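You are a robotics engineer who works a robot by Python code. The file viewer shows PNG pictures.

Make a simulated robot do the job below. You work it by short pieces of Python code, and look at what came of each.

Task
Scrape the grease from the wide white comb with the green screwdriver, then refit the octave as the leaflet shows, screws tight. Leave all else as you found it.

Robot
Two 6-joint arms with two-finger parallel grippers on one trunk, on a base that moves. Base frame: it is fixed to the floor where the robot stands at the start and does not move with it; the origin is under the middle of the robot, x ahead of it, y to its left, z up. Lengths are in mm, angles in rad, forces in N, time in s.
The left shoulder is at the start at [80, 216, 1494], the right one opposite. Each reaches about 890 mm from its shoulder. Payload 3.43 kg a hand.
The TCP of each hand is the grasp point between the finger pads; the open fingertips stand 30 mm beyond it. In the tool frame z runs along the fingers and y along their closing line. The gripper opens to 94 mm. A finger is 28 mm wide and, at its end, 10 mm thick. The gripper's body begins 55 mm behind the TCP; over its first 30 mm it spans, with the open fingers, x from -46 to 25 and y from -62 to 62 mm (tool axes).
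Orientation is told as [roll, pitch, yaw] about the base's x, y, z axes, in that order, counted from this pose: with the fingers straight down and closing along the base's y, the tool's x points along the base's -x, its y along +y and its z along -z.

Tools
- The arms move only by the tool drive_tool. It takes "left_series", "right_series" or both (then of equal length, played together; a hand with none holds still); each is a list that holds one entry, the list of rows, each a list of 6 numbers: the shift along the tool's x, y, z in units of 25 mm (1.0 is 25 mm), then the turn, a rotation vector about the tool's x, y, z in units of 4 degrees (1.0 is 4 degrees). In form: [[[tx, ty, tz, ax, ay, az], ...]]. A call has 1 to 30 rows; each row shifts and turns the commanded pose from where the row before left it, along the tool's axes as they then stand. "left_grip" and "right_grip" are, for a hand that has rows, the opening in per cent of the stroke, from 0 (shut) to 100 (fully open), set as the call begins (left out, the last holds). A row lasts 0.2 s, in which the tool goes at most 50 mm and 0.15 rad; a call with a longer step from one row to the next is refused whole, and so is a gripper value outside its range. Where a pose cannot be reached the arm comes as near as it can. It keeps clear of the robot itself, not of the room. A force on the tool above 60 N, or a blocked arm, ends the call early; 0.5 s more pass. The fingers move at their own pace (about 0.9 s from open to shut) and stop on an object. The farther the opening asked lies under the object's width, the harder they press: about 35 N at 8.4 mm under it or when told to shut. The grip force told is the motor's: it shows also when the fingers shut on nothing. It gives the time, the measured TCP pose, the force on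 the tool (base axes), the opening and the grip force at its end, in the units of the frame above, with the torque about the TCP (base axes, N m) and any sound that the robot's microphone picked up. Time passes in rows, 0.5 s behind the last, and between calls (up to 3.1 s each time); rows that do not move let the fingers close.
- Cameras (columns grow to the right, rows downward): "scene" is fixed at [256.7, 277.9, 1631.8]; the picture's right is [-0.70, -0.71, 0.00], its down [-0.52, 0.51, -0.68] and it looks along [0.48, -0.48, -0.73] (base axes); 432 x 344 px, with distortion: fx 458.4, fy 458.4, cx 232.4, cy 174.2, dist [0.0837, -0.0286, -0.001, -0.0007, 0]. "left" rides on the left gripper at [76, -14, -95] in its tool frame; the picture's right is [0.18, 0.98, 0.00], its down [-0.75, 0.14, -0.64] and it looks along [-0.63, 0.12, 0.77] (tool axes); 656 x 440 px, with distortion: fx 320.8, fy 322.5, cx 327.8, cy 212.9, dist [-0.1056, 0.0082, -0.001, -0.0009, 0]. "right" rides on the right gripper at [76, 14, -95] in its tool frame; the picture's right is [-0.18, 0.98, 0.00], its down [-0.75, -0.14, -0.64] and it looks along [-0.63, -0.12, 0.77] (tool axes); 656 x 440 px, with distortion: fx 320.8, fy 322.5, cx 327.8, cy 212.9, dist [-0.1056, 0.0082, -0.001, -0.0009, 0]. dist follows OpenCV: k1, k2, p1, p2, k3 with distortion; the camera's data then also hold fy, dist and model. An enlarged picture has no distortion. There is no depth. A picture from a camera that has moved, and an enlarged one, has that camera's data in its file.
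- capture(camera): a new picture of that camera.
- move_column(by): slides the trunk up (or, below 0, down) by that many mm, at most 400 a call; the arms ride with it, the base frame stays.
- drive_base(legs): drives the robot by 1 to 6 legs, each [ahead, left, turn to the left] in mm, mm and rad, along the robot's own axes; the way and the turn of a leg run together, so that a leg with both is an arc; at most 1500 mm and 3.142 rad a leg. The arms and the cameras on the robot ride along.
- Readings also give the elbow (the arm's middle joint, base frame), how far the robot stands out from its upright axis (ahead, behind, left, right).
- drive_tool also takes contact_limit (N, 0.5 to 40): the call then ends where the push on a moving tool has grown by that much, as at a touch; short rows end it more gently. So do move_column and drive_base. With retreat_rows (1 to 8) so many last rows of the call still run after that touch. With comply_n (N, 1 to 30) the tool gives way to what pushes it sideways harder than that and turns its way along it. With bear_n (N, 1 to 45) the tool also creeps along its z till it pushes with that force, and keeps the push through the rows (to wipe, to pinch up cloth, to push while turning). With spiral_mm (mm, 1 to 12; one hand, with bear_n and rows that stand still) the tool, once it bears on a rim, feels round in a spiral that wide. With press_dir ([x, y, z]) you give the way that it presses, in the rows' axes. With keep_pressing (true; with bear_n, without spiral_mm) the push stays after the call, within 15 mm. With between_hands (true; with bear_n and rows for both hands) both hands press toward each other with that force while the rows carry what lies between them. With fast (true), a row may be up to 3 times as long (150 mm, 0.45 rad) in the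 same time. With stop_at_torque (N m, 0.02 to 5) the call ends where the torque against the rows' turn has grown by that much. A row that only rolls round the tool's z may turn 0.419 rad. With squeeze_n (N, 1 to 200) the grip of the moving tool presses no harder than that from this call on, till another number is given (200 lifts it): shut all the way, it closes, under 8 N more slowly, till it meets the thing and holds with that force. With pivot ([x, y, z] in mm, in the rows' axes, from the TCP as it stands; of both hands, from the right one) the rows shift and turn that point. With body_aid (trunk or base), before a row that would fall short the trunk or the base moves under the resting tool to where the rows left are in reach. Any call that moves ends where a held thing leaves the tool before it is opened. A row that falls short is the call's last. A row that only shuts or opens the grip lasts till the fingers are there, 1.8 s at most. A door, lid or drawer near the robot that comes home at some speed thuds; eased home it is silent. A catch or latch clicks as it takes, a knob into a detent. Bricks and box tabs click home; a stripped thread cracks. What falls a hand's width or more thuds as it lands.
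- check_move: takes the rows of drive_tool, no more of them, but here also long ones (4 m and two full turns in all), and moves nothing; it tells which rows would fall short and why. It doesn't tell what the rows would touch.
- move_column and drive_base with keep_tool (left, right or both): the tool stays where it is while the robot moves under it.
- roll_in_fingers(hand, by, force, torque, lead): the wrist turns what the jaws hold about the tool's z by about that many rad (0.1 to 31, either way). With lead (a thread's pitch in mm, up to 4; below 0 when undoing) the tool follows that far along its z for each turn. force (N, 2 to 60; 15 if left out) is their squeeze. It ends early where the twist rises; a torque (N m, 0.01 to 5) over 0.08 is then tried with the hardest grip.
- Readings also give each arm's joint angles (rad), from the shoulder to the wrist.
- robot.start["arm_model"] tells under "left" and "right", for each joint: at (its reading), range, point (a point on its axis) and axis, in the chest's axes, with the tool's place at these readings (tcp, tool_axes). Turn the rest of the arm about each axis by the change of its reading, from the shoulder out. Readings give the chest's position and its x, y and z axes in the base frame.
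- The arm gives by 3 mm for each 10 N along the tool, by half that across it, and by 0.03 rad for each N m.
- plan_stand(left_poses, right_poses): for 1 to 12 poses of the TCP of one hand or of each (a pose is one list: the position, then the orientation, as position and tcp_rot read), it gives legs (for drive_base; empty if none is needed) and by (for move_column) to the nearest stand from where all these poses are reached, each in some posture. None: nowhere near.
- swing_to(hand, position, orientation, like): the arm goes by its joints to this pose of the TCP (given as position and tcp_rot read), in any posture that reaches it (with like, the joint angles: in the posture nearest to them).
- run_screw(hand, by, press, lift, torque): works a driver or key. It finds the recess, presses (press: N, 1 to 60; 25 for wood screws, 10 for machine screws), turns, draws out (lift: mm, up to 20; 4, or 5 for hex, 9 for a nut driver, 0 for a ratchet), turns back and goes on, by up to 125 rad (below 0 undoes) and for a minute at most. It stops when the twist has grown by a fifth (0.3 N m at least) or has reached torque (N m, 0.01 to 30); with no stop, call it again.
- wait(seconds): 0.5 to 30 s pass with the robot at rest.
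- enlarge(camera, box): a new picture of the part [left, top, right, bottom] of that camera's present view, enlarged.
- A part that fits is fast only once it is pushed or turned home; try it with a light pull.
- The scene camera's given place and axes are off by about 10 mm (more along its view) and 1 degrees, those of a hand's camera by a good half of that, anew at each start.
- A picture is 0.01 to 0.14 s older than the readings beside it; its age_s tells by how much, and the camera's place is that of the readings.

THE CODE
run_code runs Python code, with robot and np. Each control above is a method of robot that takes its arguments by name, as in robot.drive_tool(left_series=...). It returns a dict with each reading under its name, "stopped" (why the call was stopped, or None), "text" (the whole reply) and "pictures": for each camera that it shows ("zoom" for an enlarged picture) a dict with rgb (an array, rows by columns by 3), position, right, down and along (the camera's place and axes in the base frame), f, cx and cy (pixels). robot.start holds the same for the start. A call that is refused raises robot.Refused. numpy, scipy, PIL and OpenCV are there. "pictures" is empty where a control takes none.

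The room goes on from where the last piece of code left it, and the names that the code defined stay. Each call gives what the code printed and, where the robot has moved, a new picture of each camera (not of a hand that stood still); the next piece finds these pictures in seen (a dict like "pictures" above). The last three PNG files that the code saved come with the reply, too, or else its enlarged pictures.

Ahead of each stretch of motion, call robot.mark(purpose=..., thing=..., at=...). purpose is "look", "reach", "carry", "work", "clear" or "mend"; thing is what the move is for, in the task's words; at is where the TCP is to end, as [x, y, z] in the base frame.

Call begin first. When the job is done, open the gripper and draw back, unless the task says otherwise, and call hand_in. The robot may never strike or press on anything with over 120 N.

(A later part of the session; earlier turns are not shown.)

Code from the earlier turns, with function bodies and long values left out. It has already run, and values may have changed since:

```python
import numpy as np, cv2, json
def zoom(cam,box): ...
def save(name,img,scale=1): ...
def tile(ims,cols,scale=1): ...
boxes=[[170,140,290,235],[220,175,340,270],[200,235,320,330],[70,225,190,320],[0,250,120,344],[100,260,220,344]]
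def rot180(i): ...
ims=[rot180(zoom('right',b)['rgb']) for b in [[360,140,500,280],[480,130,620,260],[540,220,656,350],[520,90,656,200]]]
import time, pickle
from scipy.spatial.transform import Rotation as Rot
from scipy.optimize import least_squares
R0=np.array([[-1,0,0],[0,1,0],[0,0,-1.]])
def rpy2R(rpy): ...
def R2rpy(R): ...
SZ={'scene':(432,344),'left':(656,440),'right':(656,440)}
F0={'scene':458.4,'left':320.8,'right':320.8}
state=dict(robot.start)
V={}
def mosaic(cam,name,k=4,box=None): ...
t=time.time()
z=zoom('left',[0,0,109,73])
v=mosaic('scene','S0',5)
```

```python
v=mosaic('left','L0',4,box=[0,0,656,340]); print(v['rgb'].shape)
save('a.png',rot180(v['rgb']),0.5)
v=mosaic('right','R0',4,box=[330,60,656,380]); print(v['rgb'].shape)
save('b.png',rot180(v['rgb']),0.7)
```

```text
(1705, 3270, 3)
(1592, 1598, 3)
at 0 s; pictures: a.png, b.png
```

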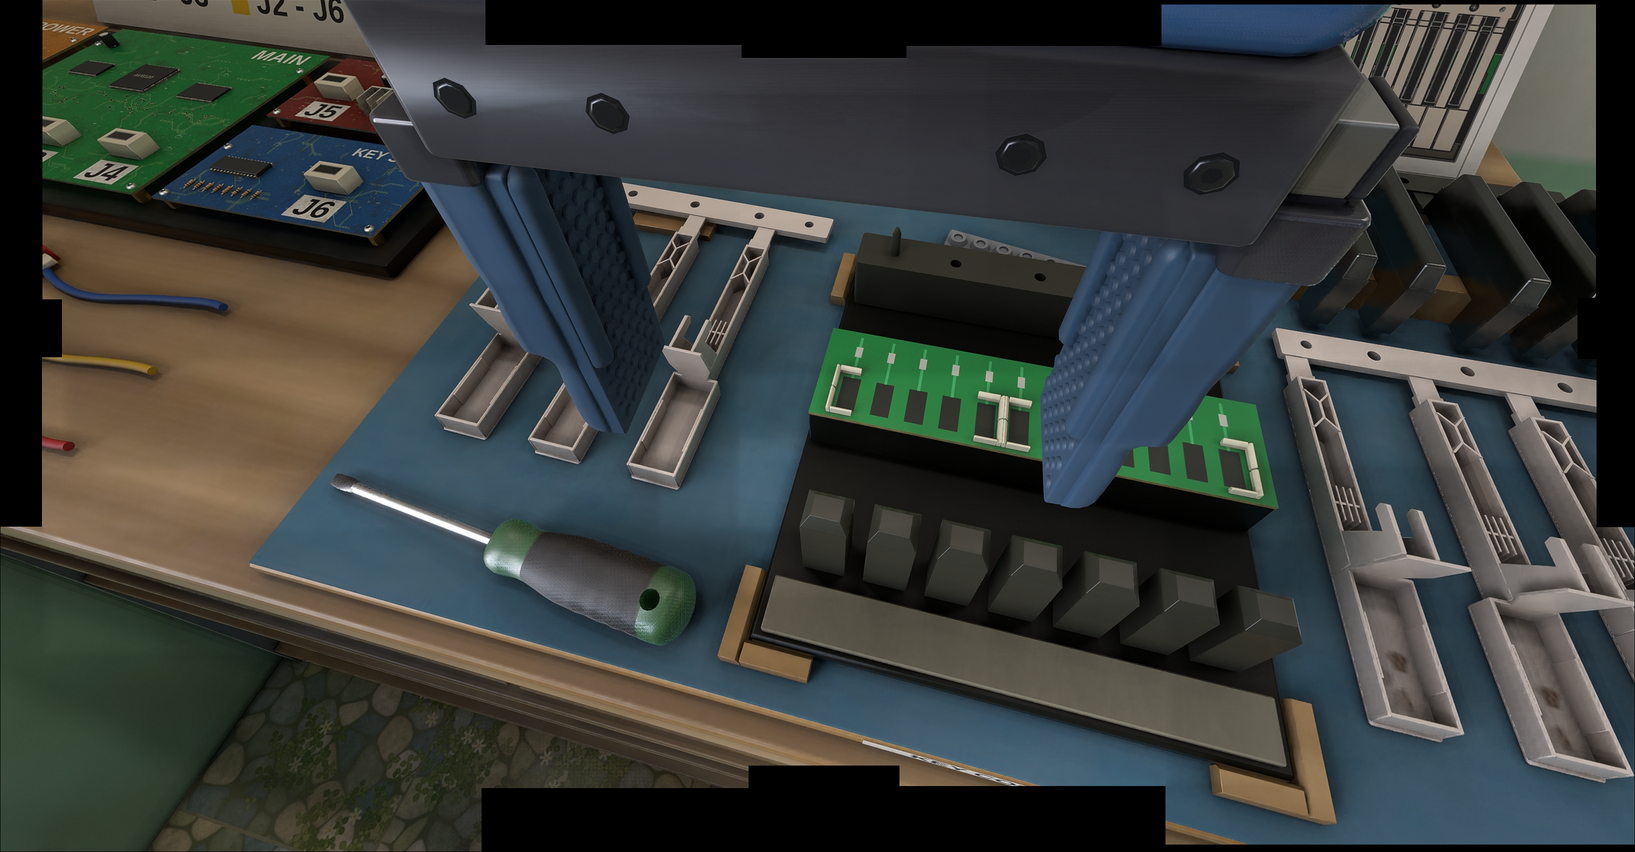

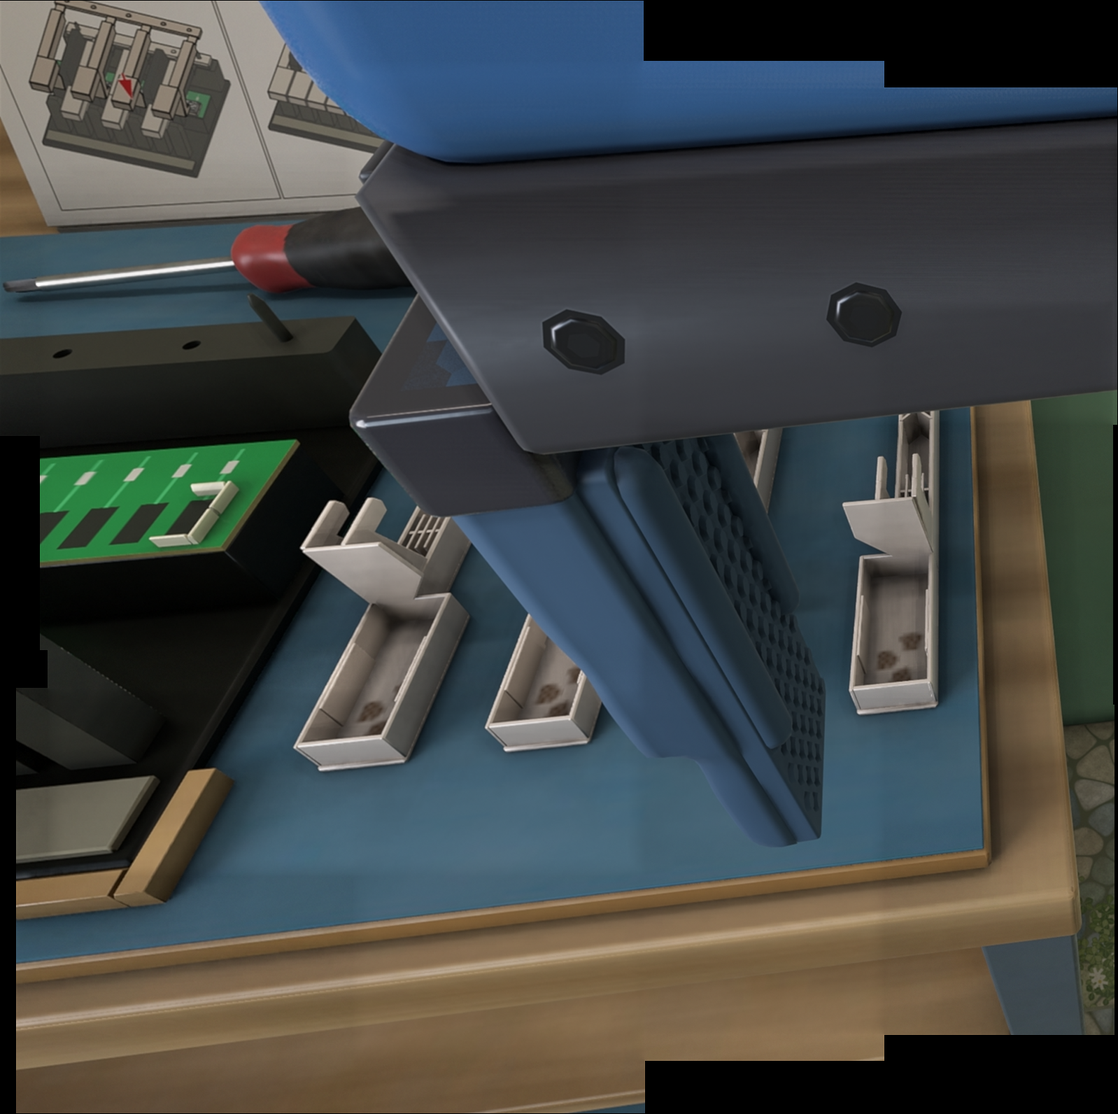

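```python
def ray(v,uv):
    d=v['R']@np.array([(uv[0]-v['cx'])/v['f'],(uv[1]-v['cy'])/v['f'],1.]); return v['position'],d/np.linalg.norm(d)
def proj(v,P):
    q=(np.atleast_2d(P)-v['position'])@v['R']; return np.c_[v['cx']+v['f']*q[:,0]/q[:,2],v['cy']+v['f']*q[:,1]/q[:,2]].squeeze()
def tri(obs):
    A=np.zeros((3,3));b=np.zeros(3);rs=[]
    for n,uv in obs:
        o,d=ray(V[n],uv); M=np.eye(3)-np.outer(d,d); A+=M;b+=M@o; rs.append((o,M))
    P=np.linalg.solve(A,b); return P,[round(float(np.linalg.norm(M@(P-o))),2) for o,M in rs]
def onz(v,uv,z):
    if isinstance(v,str): v=V[v]
    o,d=ray(v,uv); return o+d*(z-o[2])/d[2]
def D(n,x,y,s,rot=None):
    v=V[n]; H,W=v['rgb'].shape[:2]
    if rot is None: rot=v['cam']!='scene'
    u,w=(x+.5)/s-.5,(y+.5)/s-.5
    return (n,(W-1-u,H-1-w) if rot else (u,w))
np.set_printoptions(precision=2,suppress=True,linewidth=160)
S=lambda x,y:D('S0',x,y,.7); L=lambda x,y:D('L0',x,y,.5); Rr=lambda x,y:D('R0',x,y,.7)
pts={'wh1':[S(763,793),L(1306,345)],'wh2':[S(803,766),L(1374,355)],'wh3':[S(853,731),L(1468,371)],'wh4':[S(902,697),L(1565,387)],
'nh5':[S(339,1030),L(809,224)],'nh4':[S(285,1066),L(760,216)],'nh3':[S(209,1114),L(695,204)],'nh2':[S(129,1165),L(634,193)],
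'pcbFR':[L(1277,507),Rr(223,549)],'pcbRR':[L(1257,404),Rr(298,440)],
'k1FL':[S(953,1000),L(1368,718),Rr(296,746)],'k1FR':[S(983,973),L(1462,735),Rr(388,740)],
'woodFR':[S(970,1075),L(1336,823),Rr(146,893)],'matFR':[S(1231,875),Rr(983,850)],'k4FL':[S(1134,848),Rr(850,688)],'k4FR':[S(1160,822),Rr(930,680)],
'redtip':[S(306,931),Rr(3,288)],'pinL':[S(462,976),L(898,227)]}
for k,o in pts.items(): print(k,*tri(o))
```

```text
wh1 [628.77 -62.01 944.8 ] [0.15, 0.15]
wh2 [628.62 -89.06 943.25] [1.61, 1.61]
wh3 [ 630.67 -127.95  937.73] [2.98, 2.98]
wh4 [ 632.71 -168.17  932.18] [4.41, 4.41]
nh5 [707.27 159.79 894.61] [9.02, 9.02]
nh4 [712.66 189.88 890.45] [9.16, 9.16]
nh3 [718.42 230.94 888.19] [8.73, 8.73]
nh2 [724.58 272.31 885.2 ] [8.62, 8.62]
pcbFR [569.71 -50.05 918.43] [1.13, 1.13]
pcbRR [615.08 -53.22 919.04] [0.94, 0.94]
k1FL [506.56 -73.06 893.84] [12.81, 5.83, 7.02]
k1FR [504.99 -96.87 895.79] [13.28, 8.2, 5.24]
woodFR [473.89 -51.41 891.41] [13.92, 9.22, 5.07]
matFR [ 450.86 -246.33  876.48] [8.51, 8.51]
k4FL [ 495.86 -214.43  892.28] [9.93, 9.93]
k4FR [ 494.27 -236.68  894.6 ] [8.67, 8.67]
redtip [773.69 141.34 888.62] [8.23, 8.23]
pinL [656.32 108.8  947.65] [8.8, 8.8]
at 0 s; pictures: none, as the robot has not moved
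```

```python
AM=robot.start['arm_model']
CH=np.array(robot.start['chest position'])
IDX=[0,1,3,4,5,6]
def fk(h,q,allpts=False,chest=None):
    m=AM[h]; R=np.eye(3); p=np.zeros(3); pts=[]
    for i in range(7):
        pt=np.array(m['point'][i]); pts.append(R@pt+p)
        a=np.array(m['axis'][i]); n=np.linalg.norm(a)
        if n<1e-6: continue
        Ri=Rot.from_rotvec(a/n*(q[i]-m['at'][i])).as_matrix()
        p=p+R@(pt-Ri@pt); R=R@Ri
    T=np.array(m['tool_axes']).T; U,_,Vt=np.linalg.svd(T); T=U@Vt
    c=CH if chest is None else chest
    P=R@np.array(m['tcp'])+p+c
    if allpts: return P,R@T,np.array(pts)+c
    return P,R@T
def ik(h,P,R,q0,chest=None):
    rg=np.array(AM[h]['range'])[IDX]
    def f(x):
        q=np.zeros(7); q[IDX]=x; p,r=fk(h,q,chest=chest)
        return np.r_[(p-P),200*Rot.from_matrix(r@R.T).as_rotvec()]
    x0=np.clip(np.array(q0)[IDX],rg[:,0]+1e-4,rg[:,1]-1e-4)
    s=least_squares(f,x0,bounds=(rg[:,0],rg[:,1]))
    q=np.zeros(7); q[IDX]=s.x
    return q,np.linalg.norm(s.fun)
def Rzx(z,x):
    z=np.array(z,float); z/=np.linalg.norm(z); x=np.array(x,float); x=x-z*(x@z); x/=np.linalg.norm(x)
    return np.array([x,np.cross(z,x),z]).T
def Rdown(yaw=0,pitch=0,roll=0):  # degrees; pitch>0: fingers point forward; roll>0: fingers point to +y (before yaw)
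    return Rot.from_euler('z',yaw,degrees=True).as_matrix()@Rot.from_euler('x',roll,degrees=True).as_matrix()@Rot.from_euler('y',-pitch,degrees=True).as_matrix()@R0
print(Rdown(0,30)[:,2],Rdown(0,0,30)[:,2])
q0={h:np.array(state[h+'_joint angles']) for h in('left','right')}
th=np.radians(45)
Rg=Rzx([0,np.cos(th),-np.sin(th)],[0,1,1])
for h in('left','right'):
    print(h,'green pick',ik(h,np.array([490,180,925]),Rg,q0[h]))
    print(h,'scrape',ik(h,np.array([500,-150,1040]),Rdown(0,45),q0[h]))
    for P in ([740,330,930],[790,280,950],[700,60,930],[700,-150,950],[680,0,980],[760,-30,930]):
        print(h,P,ik(h,np.array(P),Rdown(),q0[h]))
    print(h,'screwing',ik(h,np.array([660,40,1100]),Rdown(),q0[h]))
print('handover',ik('left',np.array([520,0,1100]),Rdown(0,0,-90),q0['left']),ik('right',np.array([520,0,1100]),Rdown(0,0,90),q0['right']))
print(onz('S0',S(20,1165)[1],890),onz('S0',S(95,992)[1],915),onz('S0',S(480,920)[1],890),onz('L0',L(655,600)[1],902),onz('L0',L(335,482)[1],900))
```

```text
[ 0.5   0.   -0.87] [ 0.    0.5  -0.87]
left green pick (array([-0.42,  0.3 ,  0.  ,  1.11, -0.71, -1.73, -1.15]), np.float64(2.698088742614873e-13))
left scrape (array([-0.93,  0.29,  0.  ,  1.48, -0.63, -1.29,  0.95]), np.float64(2.890880308836793e-13))
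left [740, 330, 930] (array([ 0.17,  0.95,  0.  ,  0.22, -0.  , -0.99, -0.17]), np.float64(58.31910708302223))
left [790, 280, 950] (array([ 0.09,  0.99,  0.  ,  0.22,  0.  , -0.96, -0.09]), np.float64(80.58866205820301))
left [700, 60, 930] (array([-0.25,  0.94,  0.  ,  0.22,  0.  , -1.04,  0.25]), np.float64(37.764893497451155))
left [700, -150, 950] (array([-0.53,  0.99,  0.  ,  0.22,  0.  , -0.95,  0.53]), np.float64(85.62653603067724))
left [680, 0, 980] (array([-0.35,  1.01,  0.  ,  0.22,  0.  , -1.16,  0.35]), np.float64(18.529927258890506))
left [760, -30, 930] (array([-0.35,  0.96,  0.  ,  0.22,  0.  , -0.9 ,  0.35]), np.float64(95.44069840304599))
left screwing (array([-0.29,  0.81,  0.  ,  0.98,  0.  , -1.79,  0.29]), np.float64(3.2333698641531817e-13))
right green pick (array([-0.55,  0.41,  0.  ,  0.93,  0.78, -1.02,  1.8 ]), np.float64(1.889451267140343e-11))
right scrape (array([-0.23, -0.19,  0.  ,  2.04, -0.19, -1.09,  0.25]), np.float64(2.0650241915058443e-12))
right [740, 330, 930] (array([-0.69,  1.  ,  0.  ,  0.22,  0.  , -0.73,  0.69]), np.float64(193.7861313278636))
right [790, 280, 950] (array([-0.61,  1.02,  0.  ,  0.22,  0.  , -0.74,  0.61]), np.float64(193.5645135421903))
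right [700, 60, 930] (array([-0.42,  0.95,  0.  ,  0.22,  0.  , -0.97,  0.42]), np.float64(64.16482327199074))
right [700, -150, 950] (array([-0.11,  0.96,  0.  ,  0.22,  0.  , -1.11,  0.1 ]), np.float64(19.509780383893066))
right [680, 0, 980] (array([-0.34,  1.01,  0.  ,  0.22,  0.  , -1.16,  0.34]), np.float64(18.306292564758774))
right [760, -30, 930] (array([-0.27,  0.96,  0.  ,  0.22,  0.  , -0.93,  0.27]), np.float64(82.4707880791027))
right screwing (array([-0.41,  0.94,  0.  ,  0.74,  0.  , -1.67,  0.41]), np.float64(3.613548564788005e-13))
handover (array([-0.02,  0.25,  0.  ,  1.27,  1.57, -1.55, -0.05]), np.float64(1.4228443109892186e-13)) (array([-0.02,  0.25,  0.  ,  1.27,  1.57, -1.55, -0.05]), np.float64(2.3521119502720655e-11))
[749.6  313.92 890.  ] [790.65 244.62 915.  ] [704.37  76.23 890.  ] [501.9  167.22 902.  ] [522.02 312.14 900.  ]
at 0 s; pictures: none, as the robot has not moved
```

```python
from scipy.spatial.transform import Slerp
MR={'left':R0.T@V['L0']['R']}
U,_,Vt=np.linalg.svd(MR['left']); MR['left']=U@Vt
Sy=np.diag([1,-1,1.]); MR['right']=Sy@MR['left']@np.diag([-1,1,1.])
MP={'left':np.array([76,-14.2,-95.]),'right':np.array([76,14.2,-95.])}
def orth(R):
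    U,_,Vt=np.linalg.svd(R); return U@Vt
def campose(p): return np.array(p['position']),orth(np.array([p['right'],p['down'],p['along']]).T)
def tcp_from_cam(h,p):
    c,Rc=campose(p) if 'right' in p else (p['position'],orth(p['R']))
    R=Rc@MR[h].T; return c-R@MP[h],R
cmd={h:tcp_from_cam(h,robot.start['pictures'][h]) for h in('left','right')}
LOG=[]
def rv(R): return Rot.from_matrix(R).as_rotvec()
def path(start,wps,step=35,astep=0.12,n=None,ease=True,blend=0):
    Ps=[start[0]]+[np.array(w[0],float) for w in wps]; Rs=[start[1]]+[w[1] for w in wps]
    seg=[max(np.linalg.norm(Ps[i+1]-Ps[i])/step,np.linalg.norm(rv(Rs[i].T@Rs[i+1]))/astep,1e-6) for i in range(len(wps))]
    s=np.r_[0,np.cumsum(seg)]
    if n is None: n=max(1,int(np.ceil(s[-1]))+(2 if ease and s[-1]>1.5 else 0))
    w=np.ones(n)
    if ease and n>=4: w[0]=w[-1]=0.35; w[1]=w[-2]=0.75
    u=np.cumsum(w)/w.sum()*s[-1]; u[-1]=s[-1]
    sl=Slerp(s,Rot.from_matrix(np.array(Rs))); Pa=np.array(Ps)
    return [(np.array([np.interp(t,s,Pa[:,k]) for k in range(3)]),sl(min(t,s[-1])).as_matrix()) for t in u]
def rows_of(start,poses):
    P,R=start; out=[]
    for p,r in poses:
        out.append([float(x) for x in np.r_[R.T@(p-P)/25,np.degrees(rv(R.T@r))/4]]); P,R=p,r
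    return out
def report(r,hands):
    global state
    state.update({k:v for k,v in r.items() if k!='pictures'})
    if r.get('stopped'): print('STOPPED:',r['stopped'])
    known=('clock','left_','right_','trunk travel','robot x','stands out','chest')
    for line in r['text'].split('\n'):
        if not line.startswith(known): print('  >',line)
    for h in hands:
        P=np.array(r[h+'_position']); R=rpy2R(r[h+'_tcp_rot'])
        s=f"{h} t={r['clock']} pos {P} d_cmd {P-cmd[h][0]} drot {np.degrees(rv(R@cmd[h][1].T))} F {r[h+'_wrist_force']} M {r[h+'_moment']} gap {r[h+'_finger_gap']} grip {r[h+'_grasp_force']}"
        if h in r.get('pictures',{}):
            p2,r2=tcp_from_cam(h,r['pictures'][h]); s+=f"\n    by cam: d_cmd {p2-cmd[h][0]} drot {np.degrees(rv(r2@cmd[h][1].T))}"
            LOG.append((h,P,R,p2,r2,cmd[h]))
        print(s+f" q {r[h+'_joint angles']} chest z {r['chest position'][2]}")
def move(left=None,right=None,lg=None,rg=None,step=35,astep=0.12,n=None,ease=True,hold=0,check=False,quiet=False,**kw):
    W={h:w for h,w in(('left',left),('right',right)) if w is not None}
    if n is None: n=max(len(path(cmd[h],w,step,astep,None,ease)) for h,w in W.items())
    PP={h:path(cmd[h],w,step,astep,n,ease) for h,w in W.items()}
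    for h in PP: PP[h]+= [PP[h][-1]]*hold
    N=n+hold; r=None
    nch=int(np.ceil(N/30)); sz=int(np.ceil(N/nch))
    if check:
        a={h+'_series':[rows_of(cmd[h],PP[h][::nch] if nch>1 else PP[h])] for h in PP}
        print(N,'rows:',robot.check_move(**a)['text']); return
    for i in range(0,N,sz):
        a={h+'_series':[rows_of(cmd[h],PP[h][i:i+sz])] for h in PP}
        if lg is not None and i==0: a['left_grip']=lg
        if rg is not None and i==0: a['right_grip']=rg
        r=robot.drive_tool(**a,**kw)
        for h in PP: cmd[h]=PP[h][i:i+sz][-1]
        if r.get('stopped'): break
    if quiet and not r.get('stopped'): state.update({k:v for k,v in r.items() if k!='pictures'})
    else: report(r,list(W))
    return r
Lt=[([560,230,1060],Rdown(0,4)),([680,330,1030],Rdown(0,12))]
Rt=[([575,-160,1015],Rdown())]
move(left=Lt,right=Rt,check=True)
```

```text
11 rows: every row is in reach
at 0 s; pictures: scene
```

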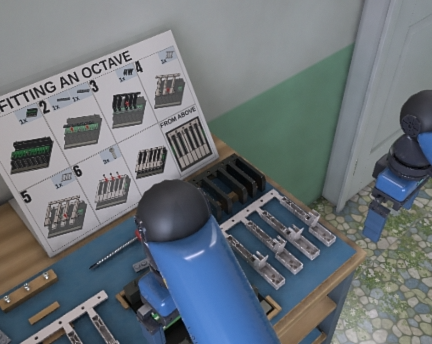

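```python
robot.mark(purpose='reach',thing='green screwdriver (left hand clears the way)',at=[575,-160,1015])
r=move(left=Lt,right=Rt)
print(r['text'])
```

```text
> left joints allow a turn about the tool's z of: [2.793, -3.142]
  > right joints allow a turn about the tool's z of: [2.793, -2.967]
left t=2.7 pos [ 680.4  331.3 1030.5] d_cmd [0.4 1.3 0.5] drot [-0.11 -0.09  0.03] F [0.5, 1.3, -0.8] M [0.03, 0.02, 0.02] gap 93.8 grip 0.0 q [0.202, 0.653, 0.0, 1.037, 0.044, -1.484, -0.201] chest z 1495.5
right t=2.7 pos [ 575.6 -161.3 1015.5] d_cmd [ 0.6 -1.3  0.5] drot [-0.06 -0.11 -0.17] F [-0.2, -0.1, -0.2] M [-0.06, -0.02, 0.02] gap 94.0 grip 0.1 q [-0.11, 0.419, 0.0, 1.403, 0.0, -1.82, 0.112] chest z 1495.5
clock: 2.7
left_position: [680.4, 331.3, 1030.5]
left_tcp_rot: [-0.002, -0.211, 0.001]
left_wrist_force: [0.5, 1.3, -0.8]
left_moment: [0.03, 0.02, 0.02]
left_finger_gap: 93.8
left_grasp_force: 0.0
left_joint angles: [0.202, 0.653, 0.0, 1.037, 0.044, -1.484, -0.201]
left_elbow: [328.1, 265.4, 1229.6]
right_position: [575.6, -161.3, 1015.5]
right_tcp_rot: [-0.001, -0.002, -0.003]
right_wrist_force: [-0.2, -0.1, -0.2]
right_moment: [-0.06, -0.02, 0.02]
right_finger_gap: 94.0
right_grasp_force: 0.1
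right_joint angles: [-0.11, 0.419, 0.0, 1.403, 0.0, -1.82, 0.112]
right_elbow: [261.9, -192.5, 1176.9]
left joints allow a turn about the tool's z of: [2.793, -3.142]
right joints allow a turn about the tool's z of: [2.793, -2.967]
trunk travel left (down, up): [-826.0, 14.0]
robot x, y, heading: [4.6, -2.4, -0.004]
stands out: [713.0, 332.0, 392.0, 304.0]
chest position: [0.5, 0.5, 1495.5]
chest axes: [[1.0, 0.0, -0.0001], [0.0, 1.0, -0.0001], [0.0001, 0.0001, 1.0]]
at 3 s; pictures: scene, right, left
```

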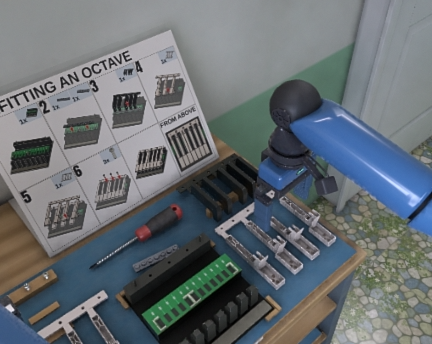

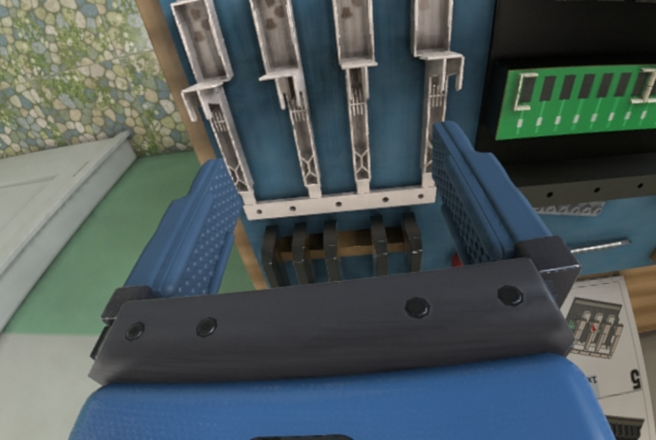

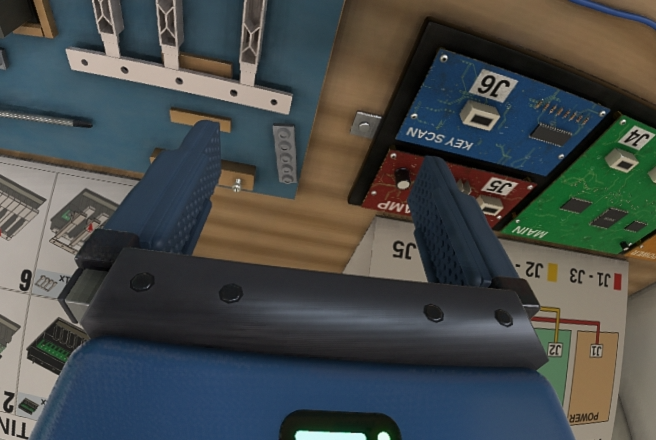

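```python
def campr(h,p):
    p2,r2=tcp_from_cam(h,p); P=np.array(state[h+'_position']); R=rpy2R(state[h+'_tcp_rot'])
    pf,rf=fk(h,state[h+'_joint angles'],chest=np.array(state['chest position']))
    print(h,'cam-cmd',p2-cmd[h][0],np.degrees(rv(r2@cmd[h][1].T)),'| read-cmd',P-cmd[h][0],np.degrees(rv(R@cmd[h][1].T)),'| fk-cmd',pf-cmd[h][0],np.degrees(rv(rf@cmd[h][1].T)))
    LOG.append((h,P,R,p2,r2,cmd[h]))
for h in('left','right'): campr(h,seen[h])
v=mosaic('scene','S1',6,box=[0,150,345,344]); save('a.png',v['rgb'],0.75); print(v['rgb'].shape)
v=mosaic('right','R1',4,box=[160,0,656,300]); save('b.png',rot180(v['rgb']),0.7); print(v['rgb'].shape)
v=mosaic('left','L1',4,box=[0,0,400,230]); save('c.png',rot180(v['rgb']),0.75); print(v['rgb'].shape)
```

```text
left cam-cmd [ 0.72 -0.28 -0.82] [-0.07 -0.26  0.06] | read-cmd [0.4 1.3 0.5] [-0.11 -0.09  0.03] | fk-cmd [ 0.92 -0.01  1.1 ] [-0.11 -0.09  0.01]
right cam-cmd [ 0.54 -2.72 -0.47] [ 0.01 -0.1  -0.11] | read-cmd [ 0.6 -1.3  0.5] [-0.06 -0.11 -0.17] | fk-cmd [ 0.77 -0.39  2.83] [ 0.   -0.13 -0.12]
(1154, 2045, 3)
(1512, 2395, 3)
(1166, 1937, 3)
at 3 s; pictures: a.png, b.png, c.png
```

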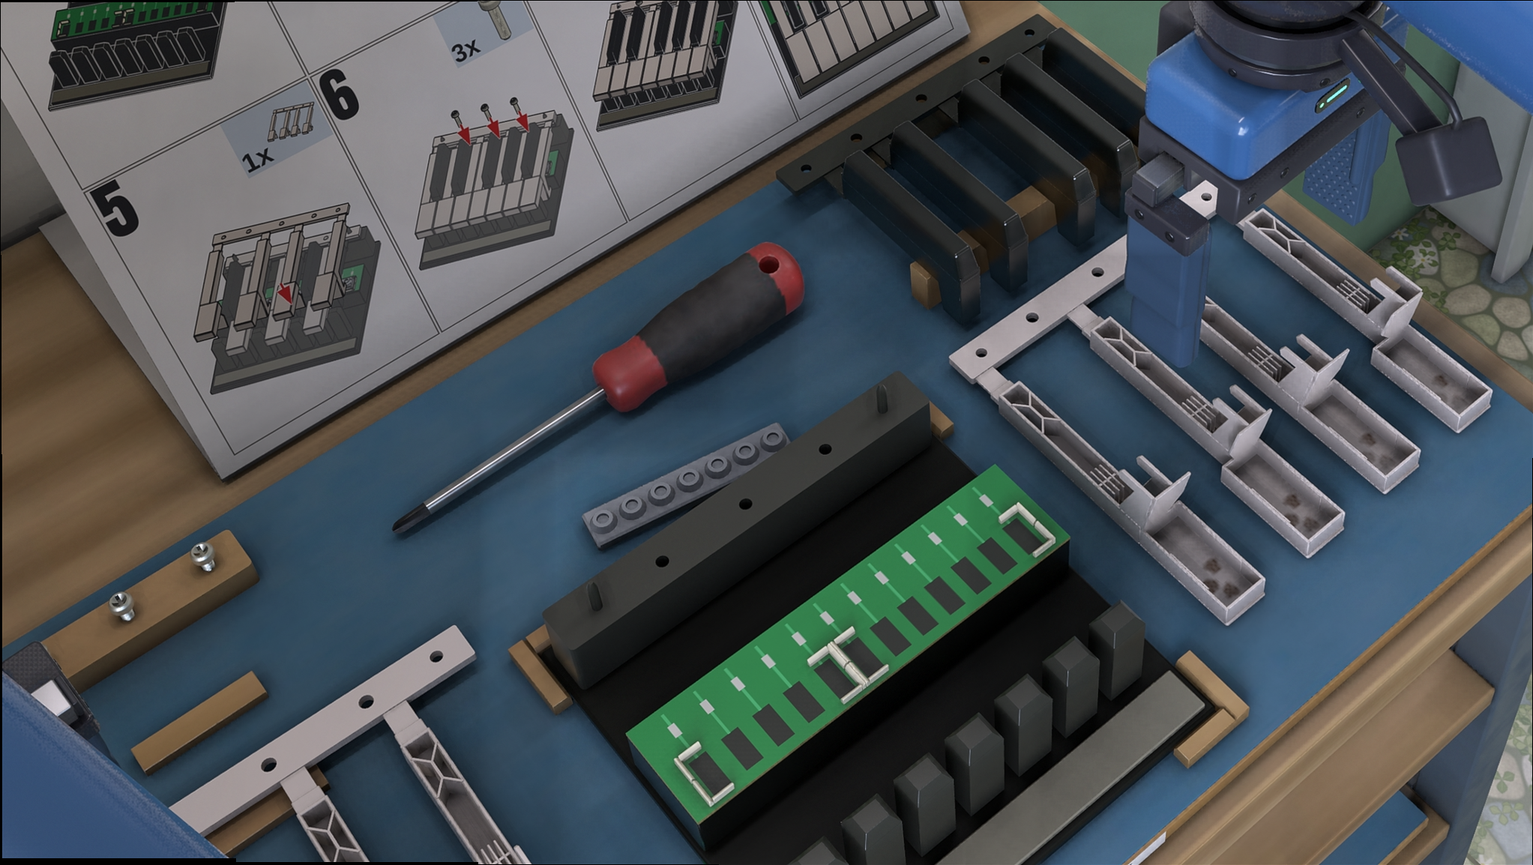

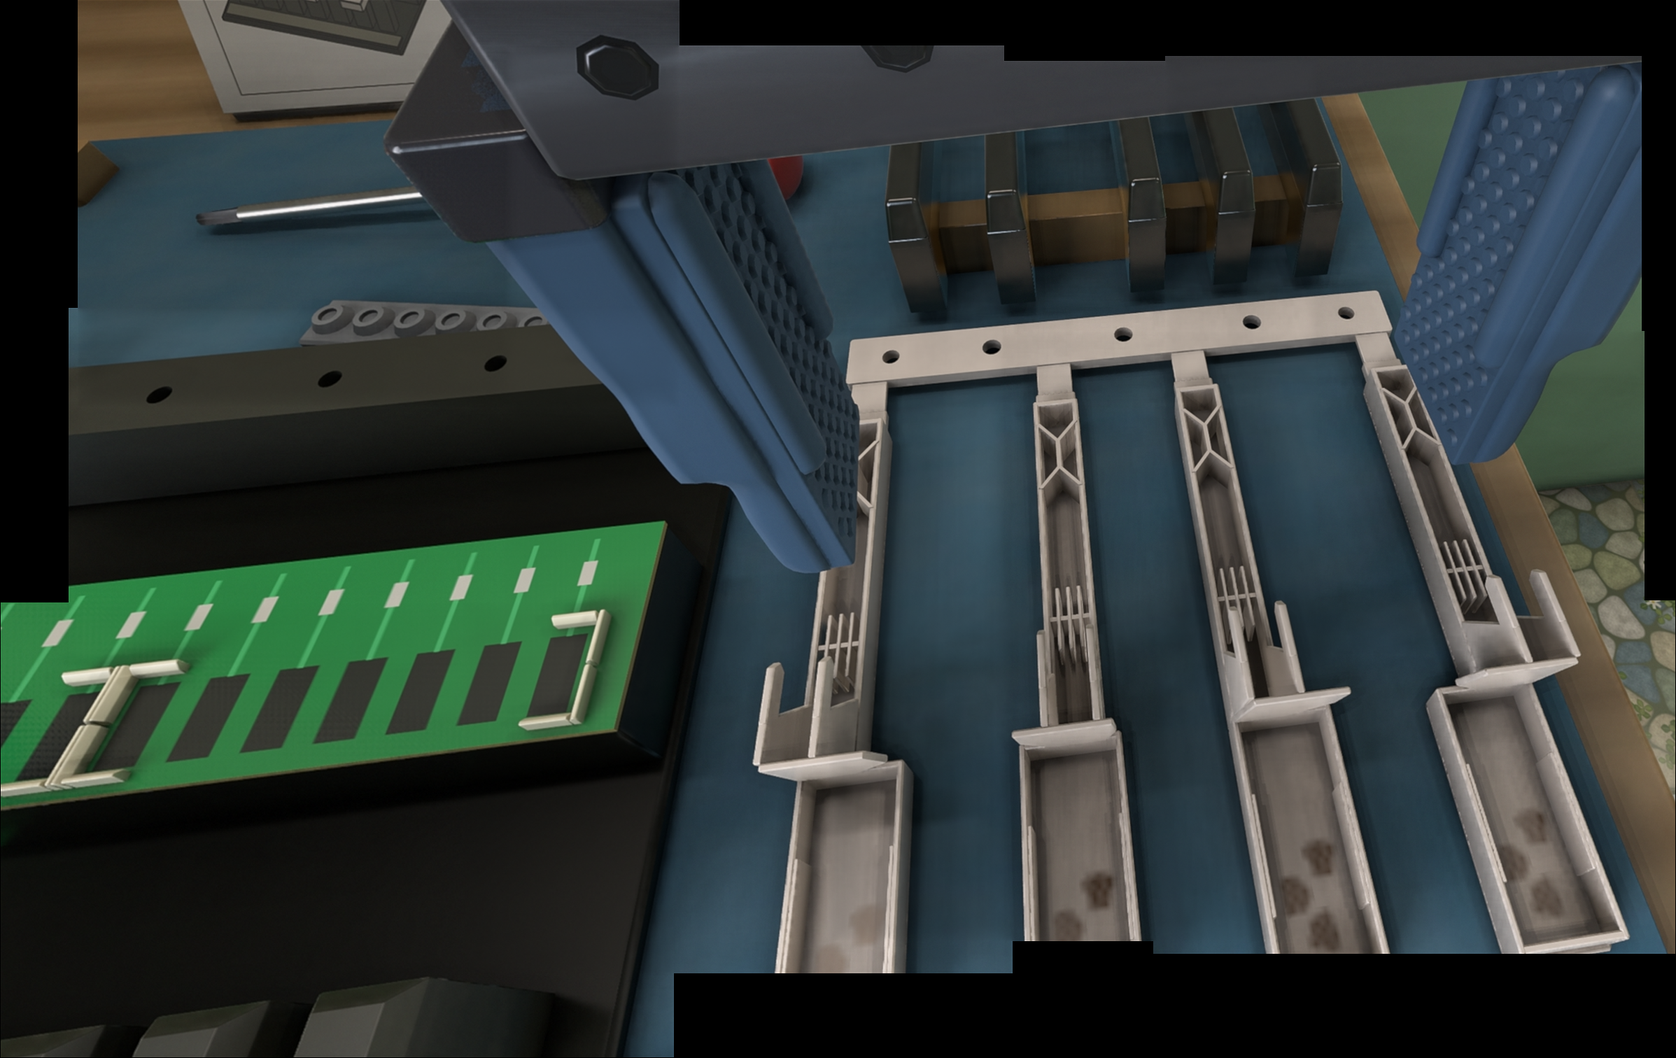

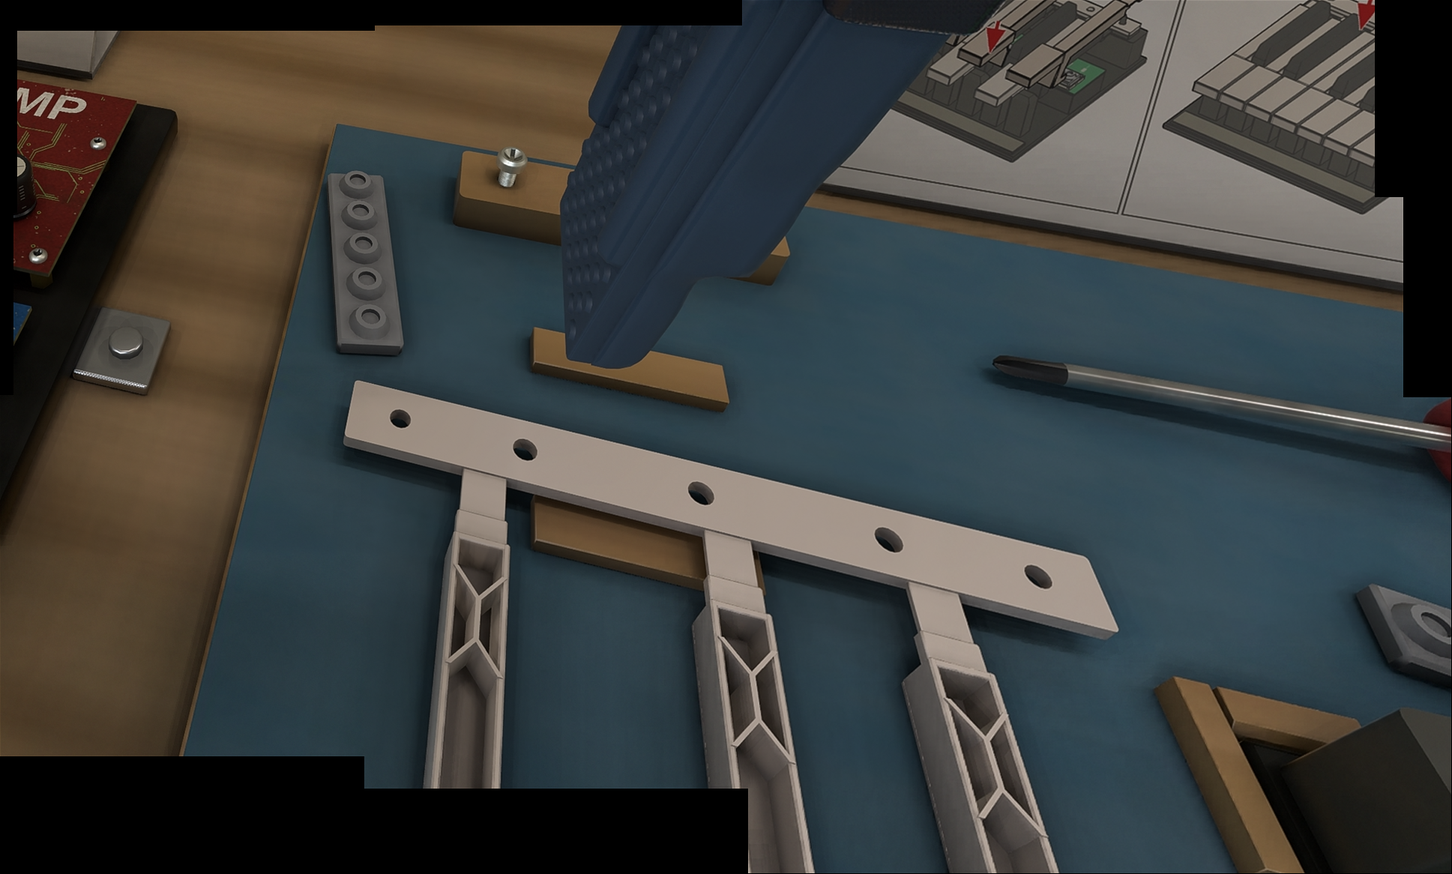

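```python
OBS={}  # (view,point)->uv
def blob(n,uv,kind,rad):
    img=V[n]['rgb']; x,y=int(round(uv[0])),int(round(uv[1])); r=int(rad)
    x0,y0=max(0,x-r),max(0,y-r); c=img[y0:y+r+1,x0:x+r+1].astype(np.float32)
    g=c[...,0] if kind=='white' else c.mean(2)
    g=cv2.GaussianBlur(g,(0,0),0.7)
    border=np.median(np.r_[g[0],g[-1],g[:,0],g[:,-1]]); cen=np.median(g[y-y0-2:y-y0+3,x-x0-2:x-x0+3])
    if kind=='whole': m=g<border*0.86
    else:
        t=(border+cen)/2; m=(g>t) if cen>border else (g<t)
    nl,lab=cv2.connectedComponents(m.astype(np.uint8)); l=lab[y-y0,x-x0]
    if l==0: return np.array(uv)
    mm=(lab==l).astype(np.uint8)
    cs,_=cv2.findContours(mm,cv2.RETR_EXTERNAL,cv2.CHAIN_APPROX_NONE); hull=cv2.convexHull(max(cs,key=len)); M=cv2.moments(hull)
    if M['m00']==0: return np.array(uv)
    return np.array([x0+M['m10']/M['m00'],y0+M['m01']/M['m00']])
def addobs(n,s,d,rad=None,rot=None):
    for k,(x,y) in d.items():
        uv=np.array(D(n,x,y,s,rot)[1]); kind=None
        if k[0]=='d' and k[1:].isdigit(): kind='white'
        elif k[:2]=='fh' or k[:2]=='bh': kind='dark'
        elif k[:2] in('wh','nh'): kind='whole'
        if kind:
            u2=blob(n,uv,kind,rad or 26)
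            if np.linalg.norm(u2-uv)>4.5: print('far',n,k,u2-uv)
            else: uv=u2
        OBS[n,k]=uv
addobs('S1',.75,dict(d1=(673,730),d2=(706,706),d3=(737,684),d4=(768,661),d5=(798,638),d6=(826,617),d7=(854,597),d8=(881,577),d9=(908,558),d10=(934,538),d11=(960,519),d12=(986,499),
 fh2=(662,561),fh3=(745,504),fh4=(825,449),pinL=(593,583),pinR=(882,386),pRL=(626,734),pFL=(700,822),pRR=(996,464),pFR=(1070,538),wh1=(981,352),wh2=(1032,317),wh3=(1098,272),wh5=(1206,197),
 nh5=(436,656),nh4=(366,702),nh3=(268,765),ls1=(602,519),ls2=(632,505),ls3=(660,491),ls4=(688,477),ls5=(717,464),redtip=(392,529),slatFR=(267,692),slatRR=(252,671),slatRL=(131,749)),rad=14)
addobs('R1',.7,dict(d4=(57,632),d5=(131,625),d6=(199,616),d7=(265,609),d8=(331,601),d9=(396,594),d10=(461,587),d11=(525,580),d12=(588,572),fh2=(159,394),fh3=(330,379),fh4=(495,363),pRR=(665,521),pFR=(615,730),
 wh1=(891,356),wh2=(991,346),wh3=(1123,334),wh4=(1251,322),wh5=(1346,313),ls1=(328,316),ls2=(370,317),ls3=(411,319),ls4=(453,320),ls5=(494,322),redtip=(196,217)),rad=24)
addobs('L1',.75,dict(nh1=(400,418),nh2=(525,449),nh3=(701,493),nh4=(889,539),nh5=(1038,576),sc1=(512,154),redtip=(992,361),slatFR=(728,402),slatRR=(724,366),slatRL=(534,327)),rad=26)
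addobs('L0',.5,dict(d1=(859,352),d2=(891,358),d3=(923,364),d4=(955,370),d5=(989,376),d6=(1021,382),d12=(1223,420),fh2=(956,263),fh3=(1040,277),pRL=(833,328),pFL=(809,412),pFR=(1277,507),pRR=(1257,404),pinL=(898,227),
 wh1=(1306,345),wh2=(1374,355),wh3=(1468,371),wh4=(1565,387),nh5=(809,224),nh4=(760,216),nh3=(695,204),nh2=(634,193),ls1=(959,237),ls2=(981,243),ls3=(1003,249)),rad=18)
addobs('R0',.7,dict(d12=(230,467),d11=(182,471),d10=(134,474),d9=(84,478),fh3=(62,353),fh4=(192,344),pinR=(249,296),pFR=(223,549),pRR=(298,440),redtip=(3,288),k1FL=(296,746),k1FR=(388,740),k4FL=(850,688),k4FR=(930,680),matFR=(983,850)),rad=20)
addobs('S0',.7,dict(wh2=(803,766),wh3=(853,731),wh4=(902,697),wh5=(938,672),nh5=(339,1030),nh4=(285,1066),nh3=(209,1114),nh2=(129,1165),sc1=(28,1026),k1FL=(953,989),k1FR=(984,968),k4FL=(1134,840),k4FR=(1161,819),matFR=(1231,875)),rad=12)
addobs('L0',.5,dict(k1FL=(1368,718),k1FR=(1462,735)))
addobs('R1',.7,dict(k4FL=(1519,951),k4FR=(1628,939)))
def crop(n,uv,r=40,s=3,marks=(),rot=None):
    v=V[n]; M=np.array([[s,0,r*s-s*uv[0]],[0,s,r*s-s*uv[1]]],float)
    if rot is None: rot=v['cam']!='scene'
    if rot: M=np.array([[-s,0,r*s+s*uv[0]],[0,-s,r*s+s*uv[1]]],float)
    im=cv2.warpAffine(v['rgb'],M,(int(2*r*s),int(2*r*s)),flags=cv2.INTER_CUBIC)
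    for m,col in marks:
        q=M@np.r_[m,1]; cv2.drawMarker(im,(int(round(q[0])),int(round(q[1]))),col,cv2.MARKER_CROSS,9,1)
    return im
def showobs(keys,r=20,s=3,cols=12,name='a.png',PT=None):
    ims=[]
    for n,k in keys:
        marks=[(OBS[n,k],(255,0,0))]
        if PT and k in PT: marks.append((proj(V[n],PT[k]),(0,255,0)))
        im=crop(n,OBS[n,k],r,s,marks); cv2.putText(im,n+' '+k,(2,11),0,0.4,(255,255,0),1); ims.append(im)
    save(name,tile(ims,cols))
showobs(list(OBS))
```

```text
at 3 s; pictures: a.png
```

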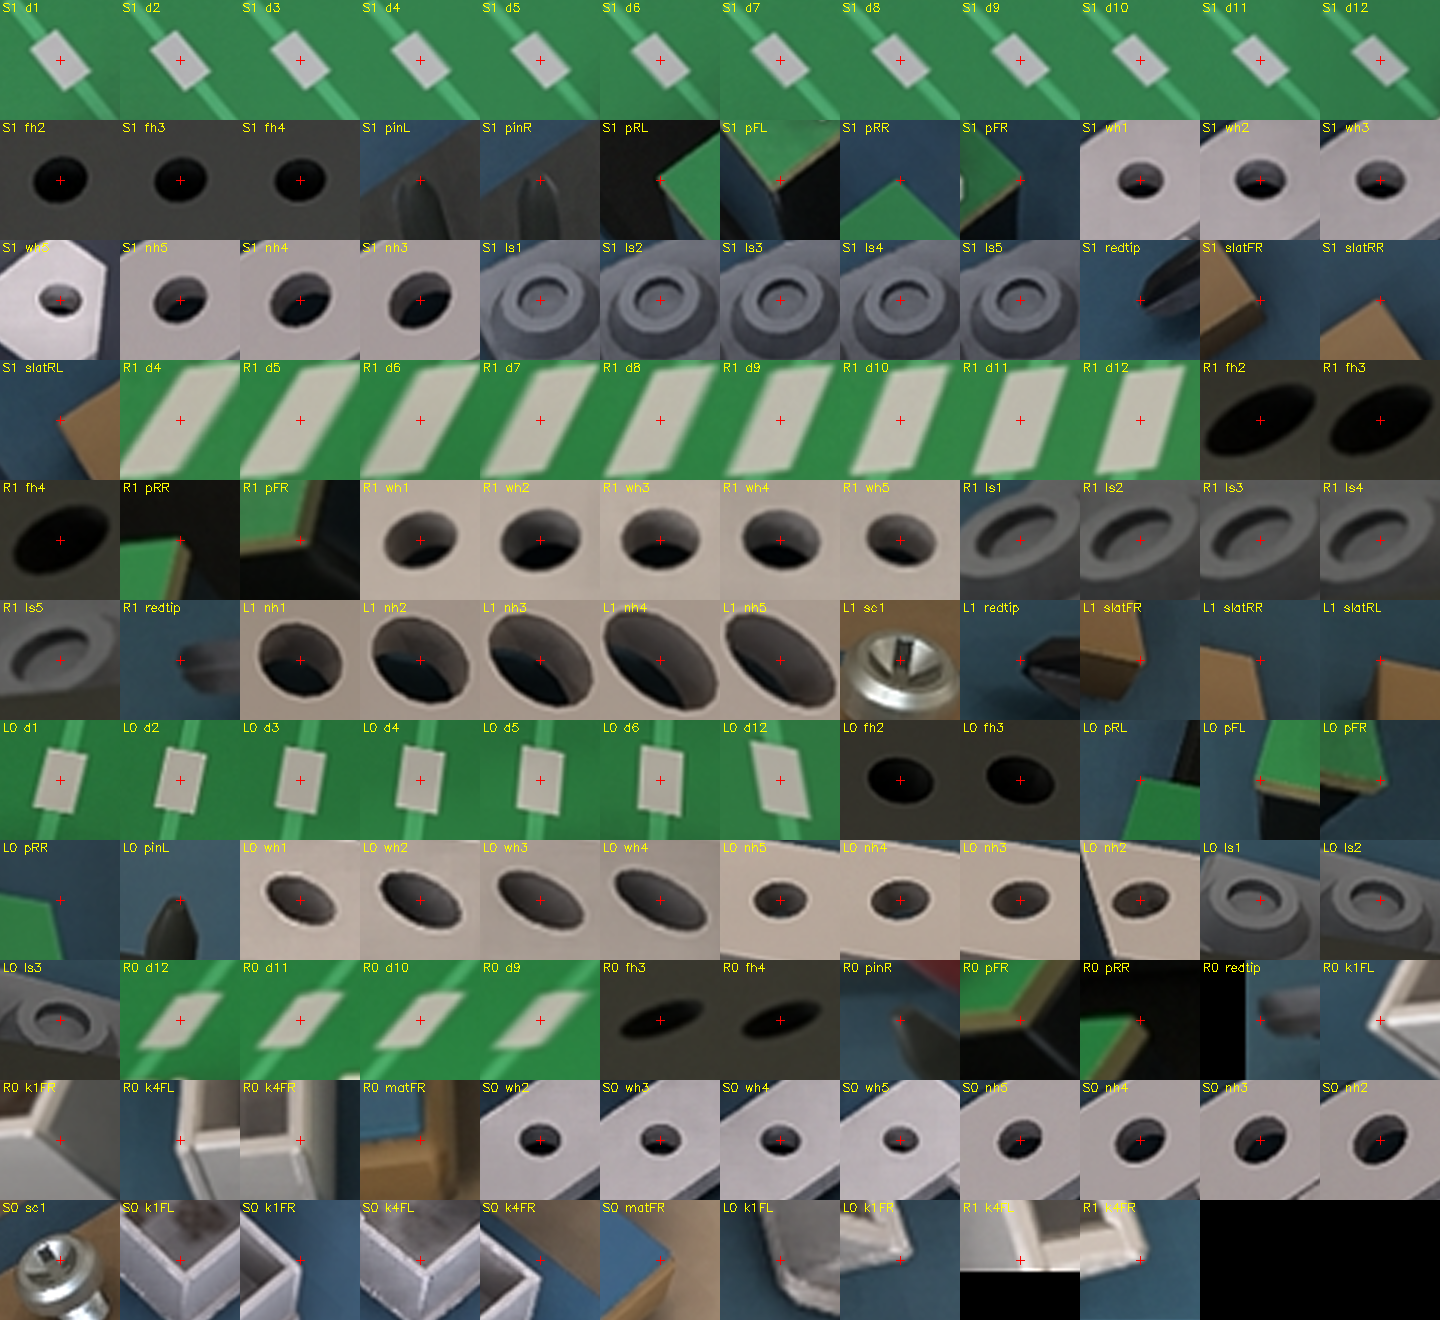

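```python
v=mosaic('left','Lg',3,box=[50,100,570,390]); save('a.png',rot180(v['rgb']),0.9); print(v['rgb'].shape)
v=mosaic('right','Rg',3,box=[80,100,600,390]); save('b.png',rot180(v['rgb']),0.9); print(v['rgb'].shape)
```

```text
(997, 1773, 3)
(1001, 1775, 3)
at 3 s; pictures: a.png, b.png
```

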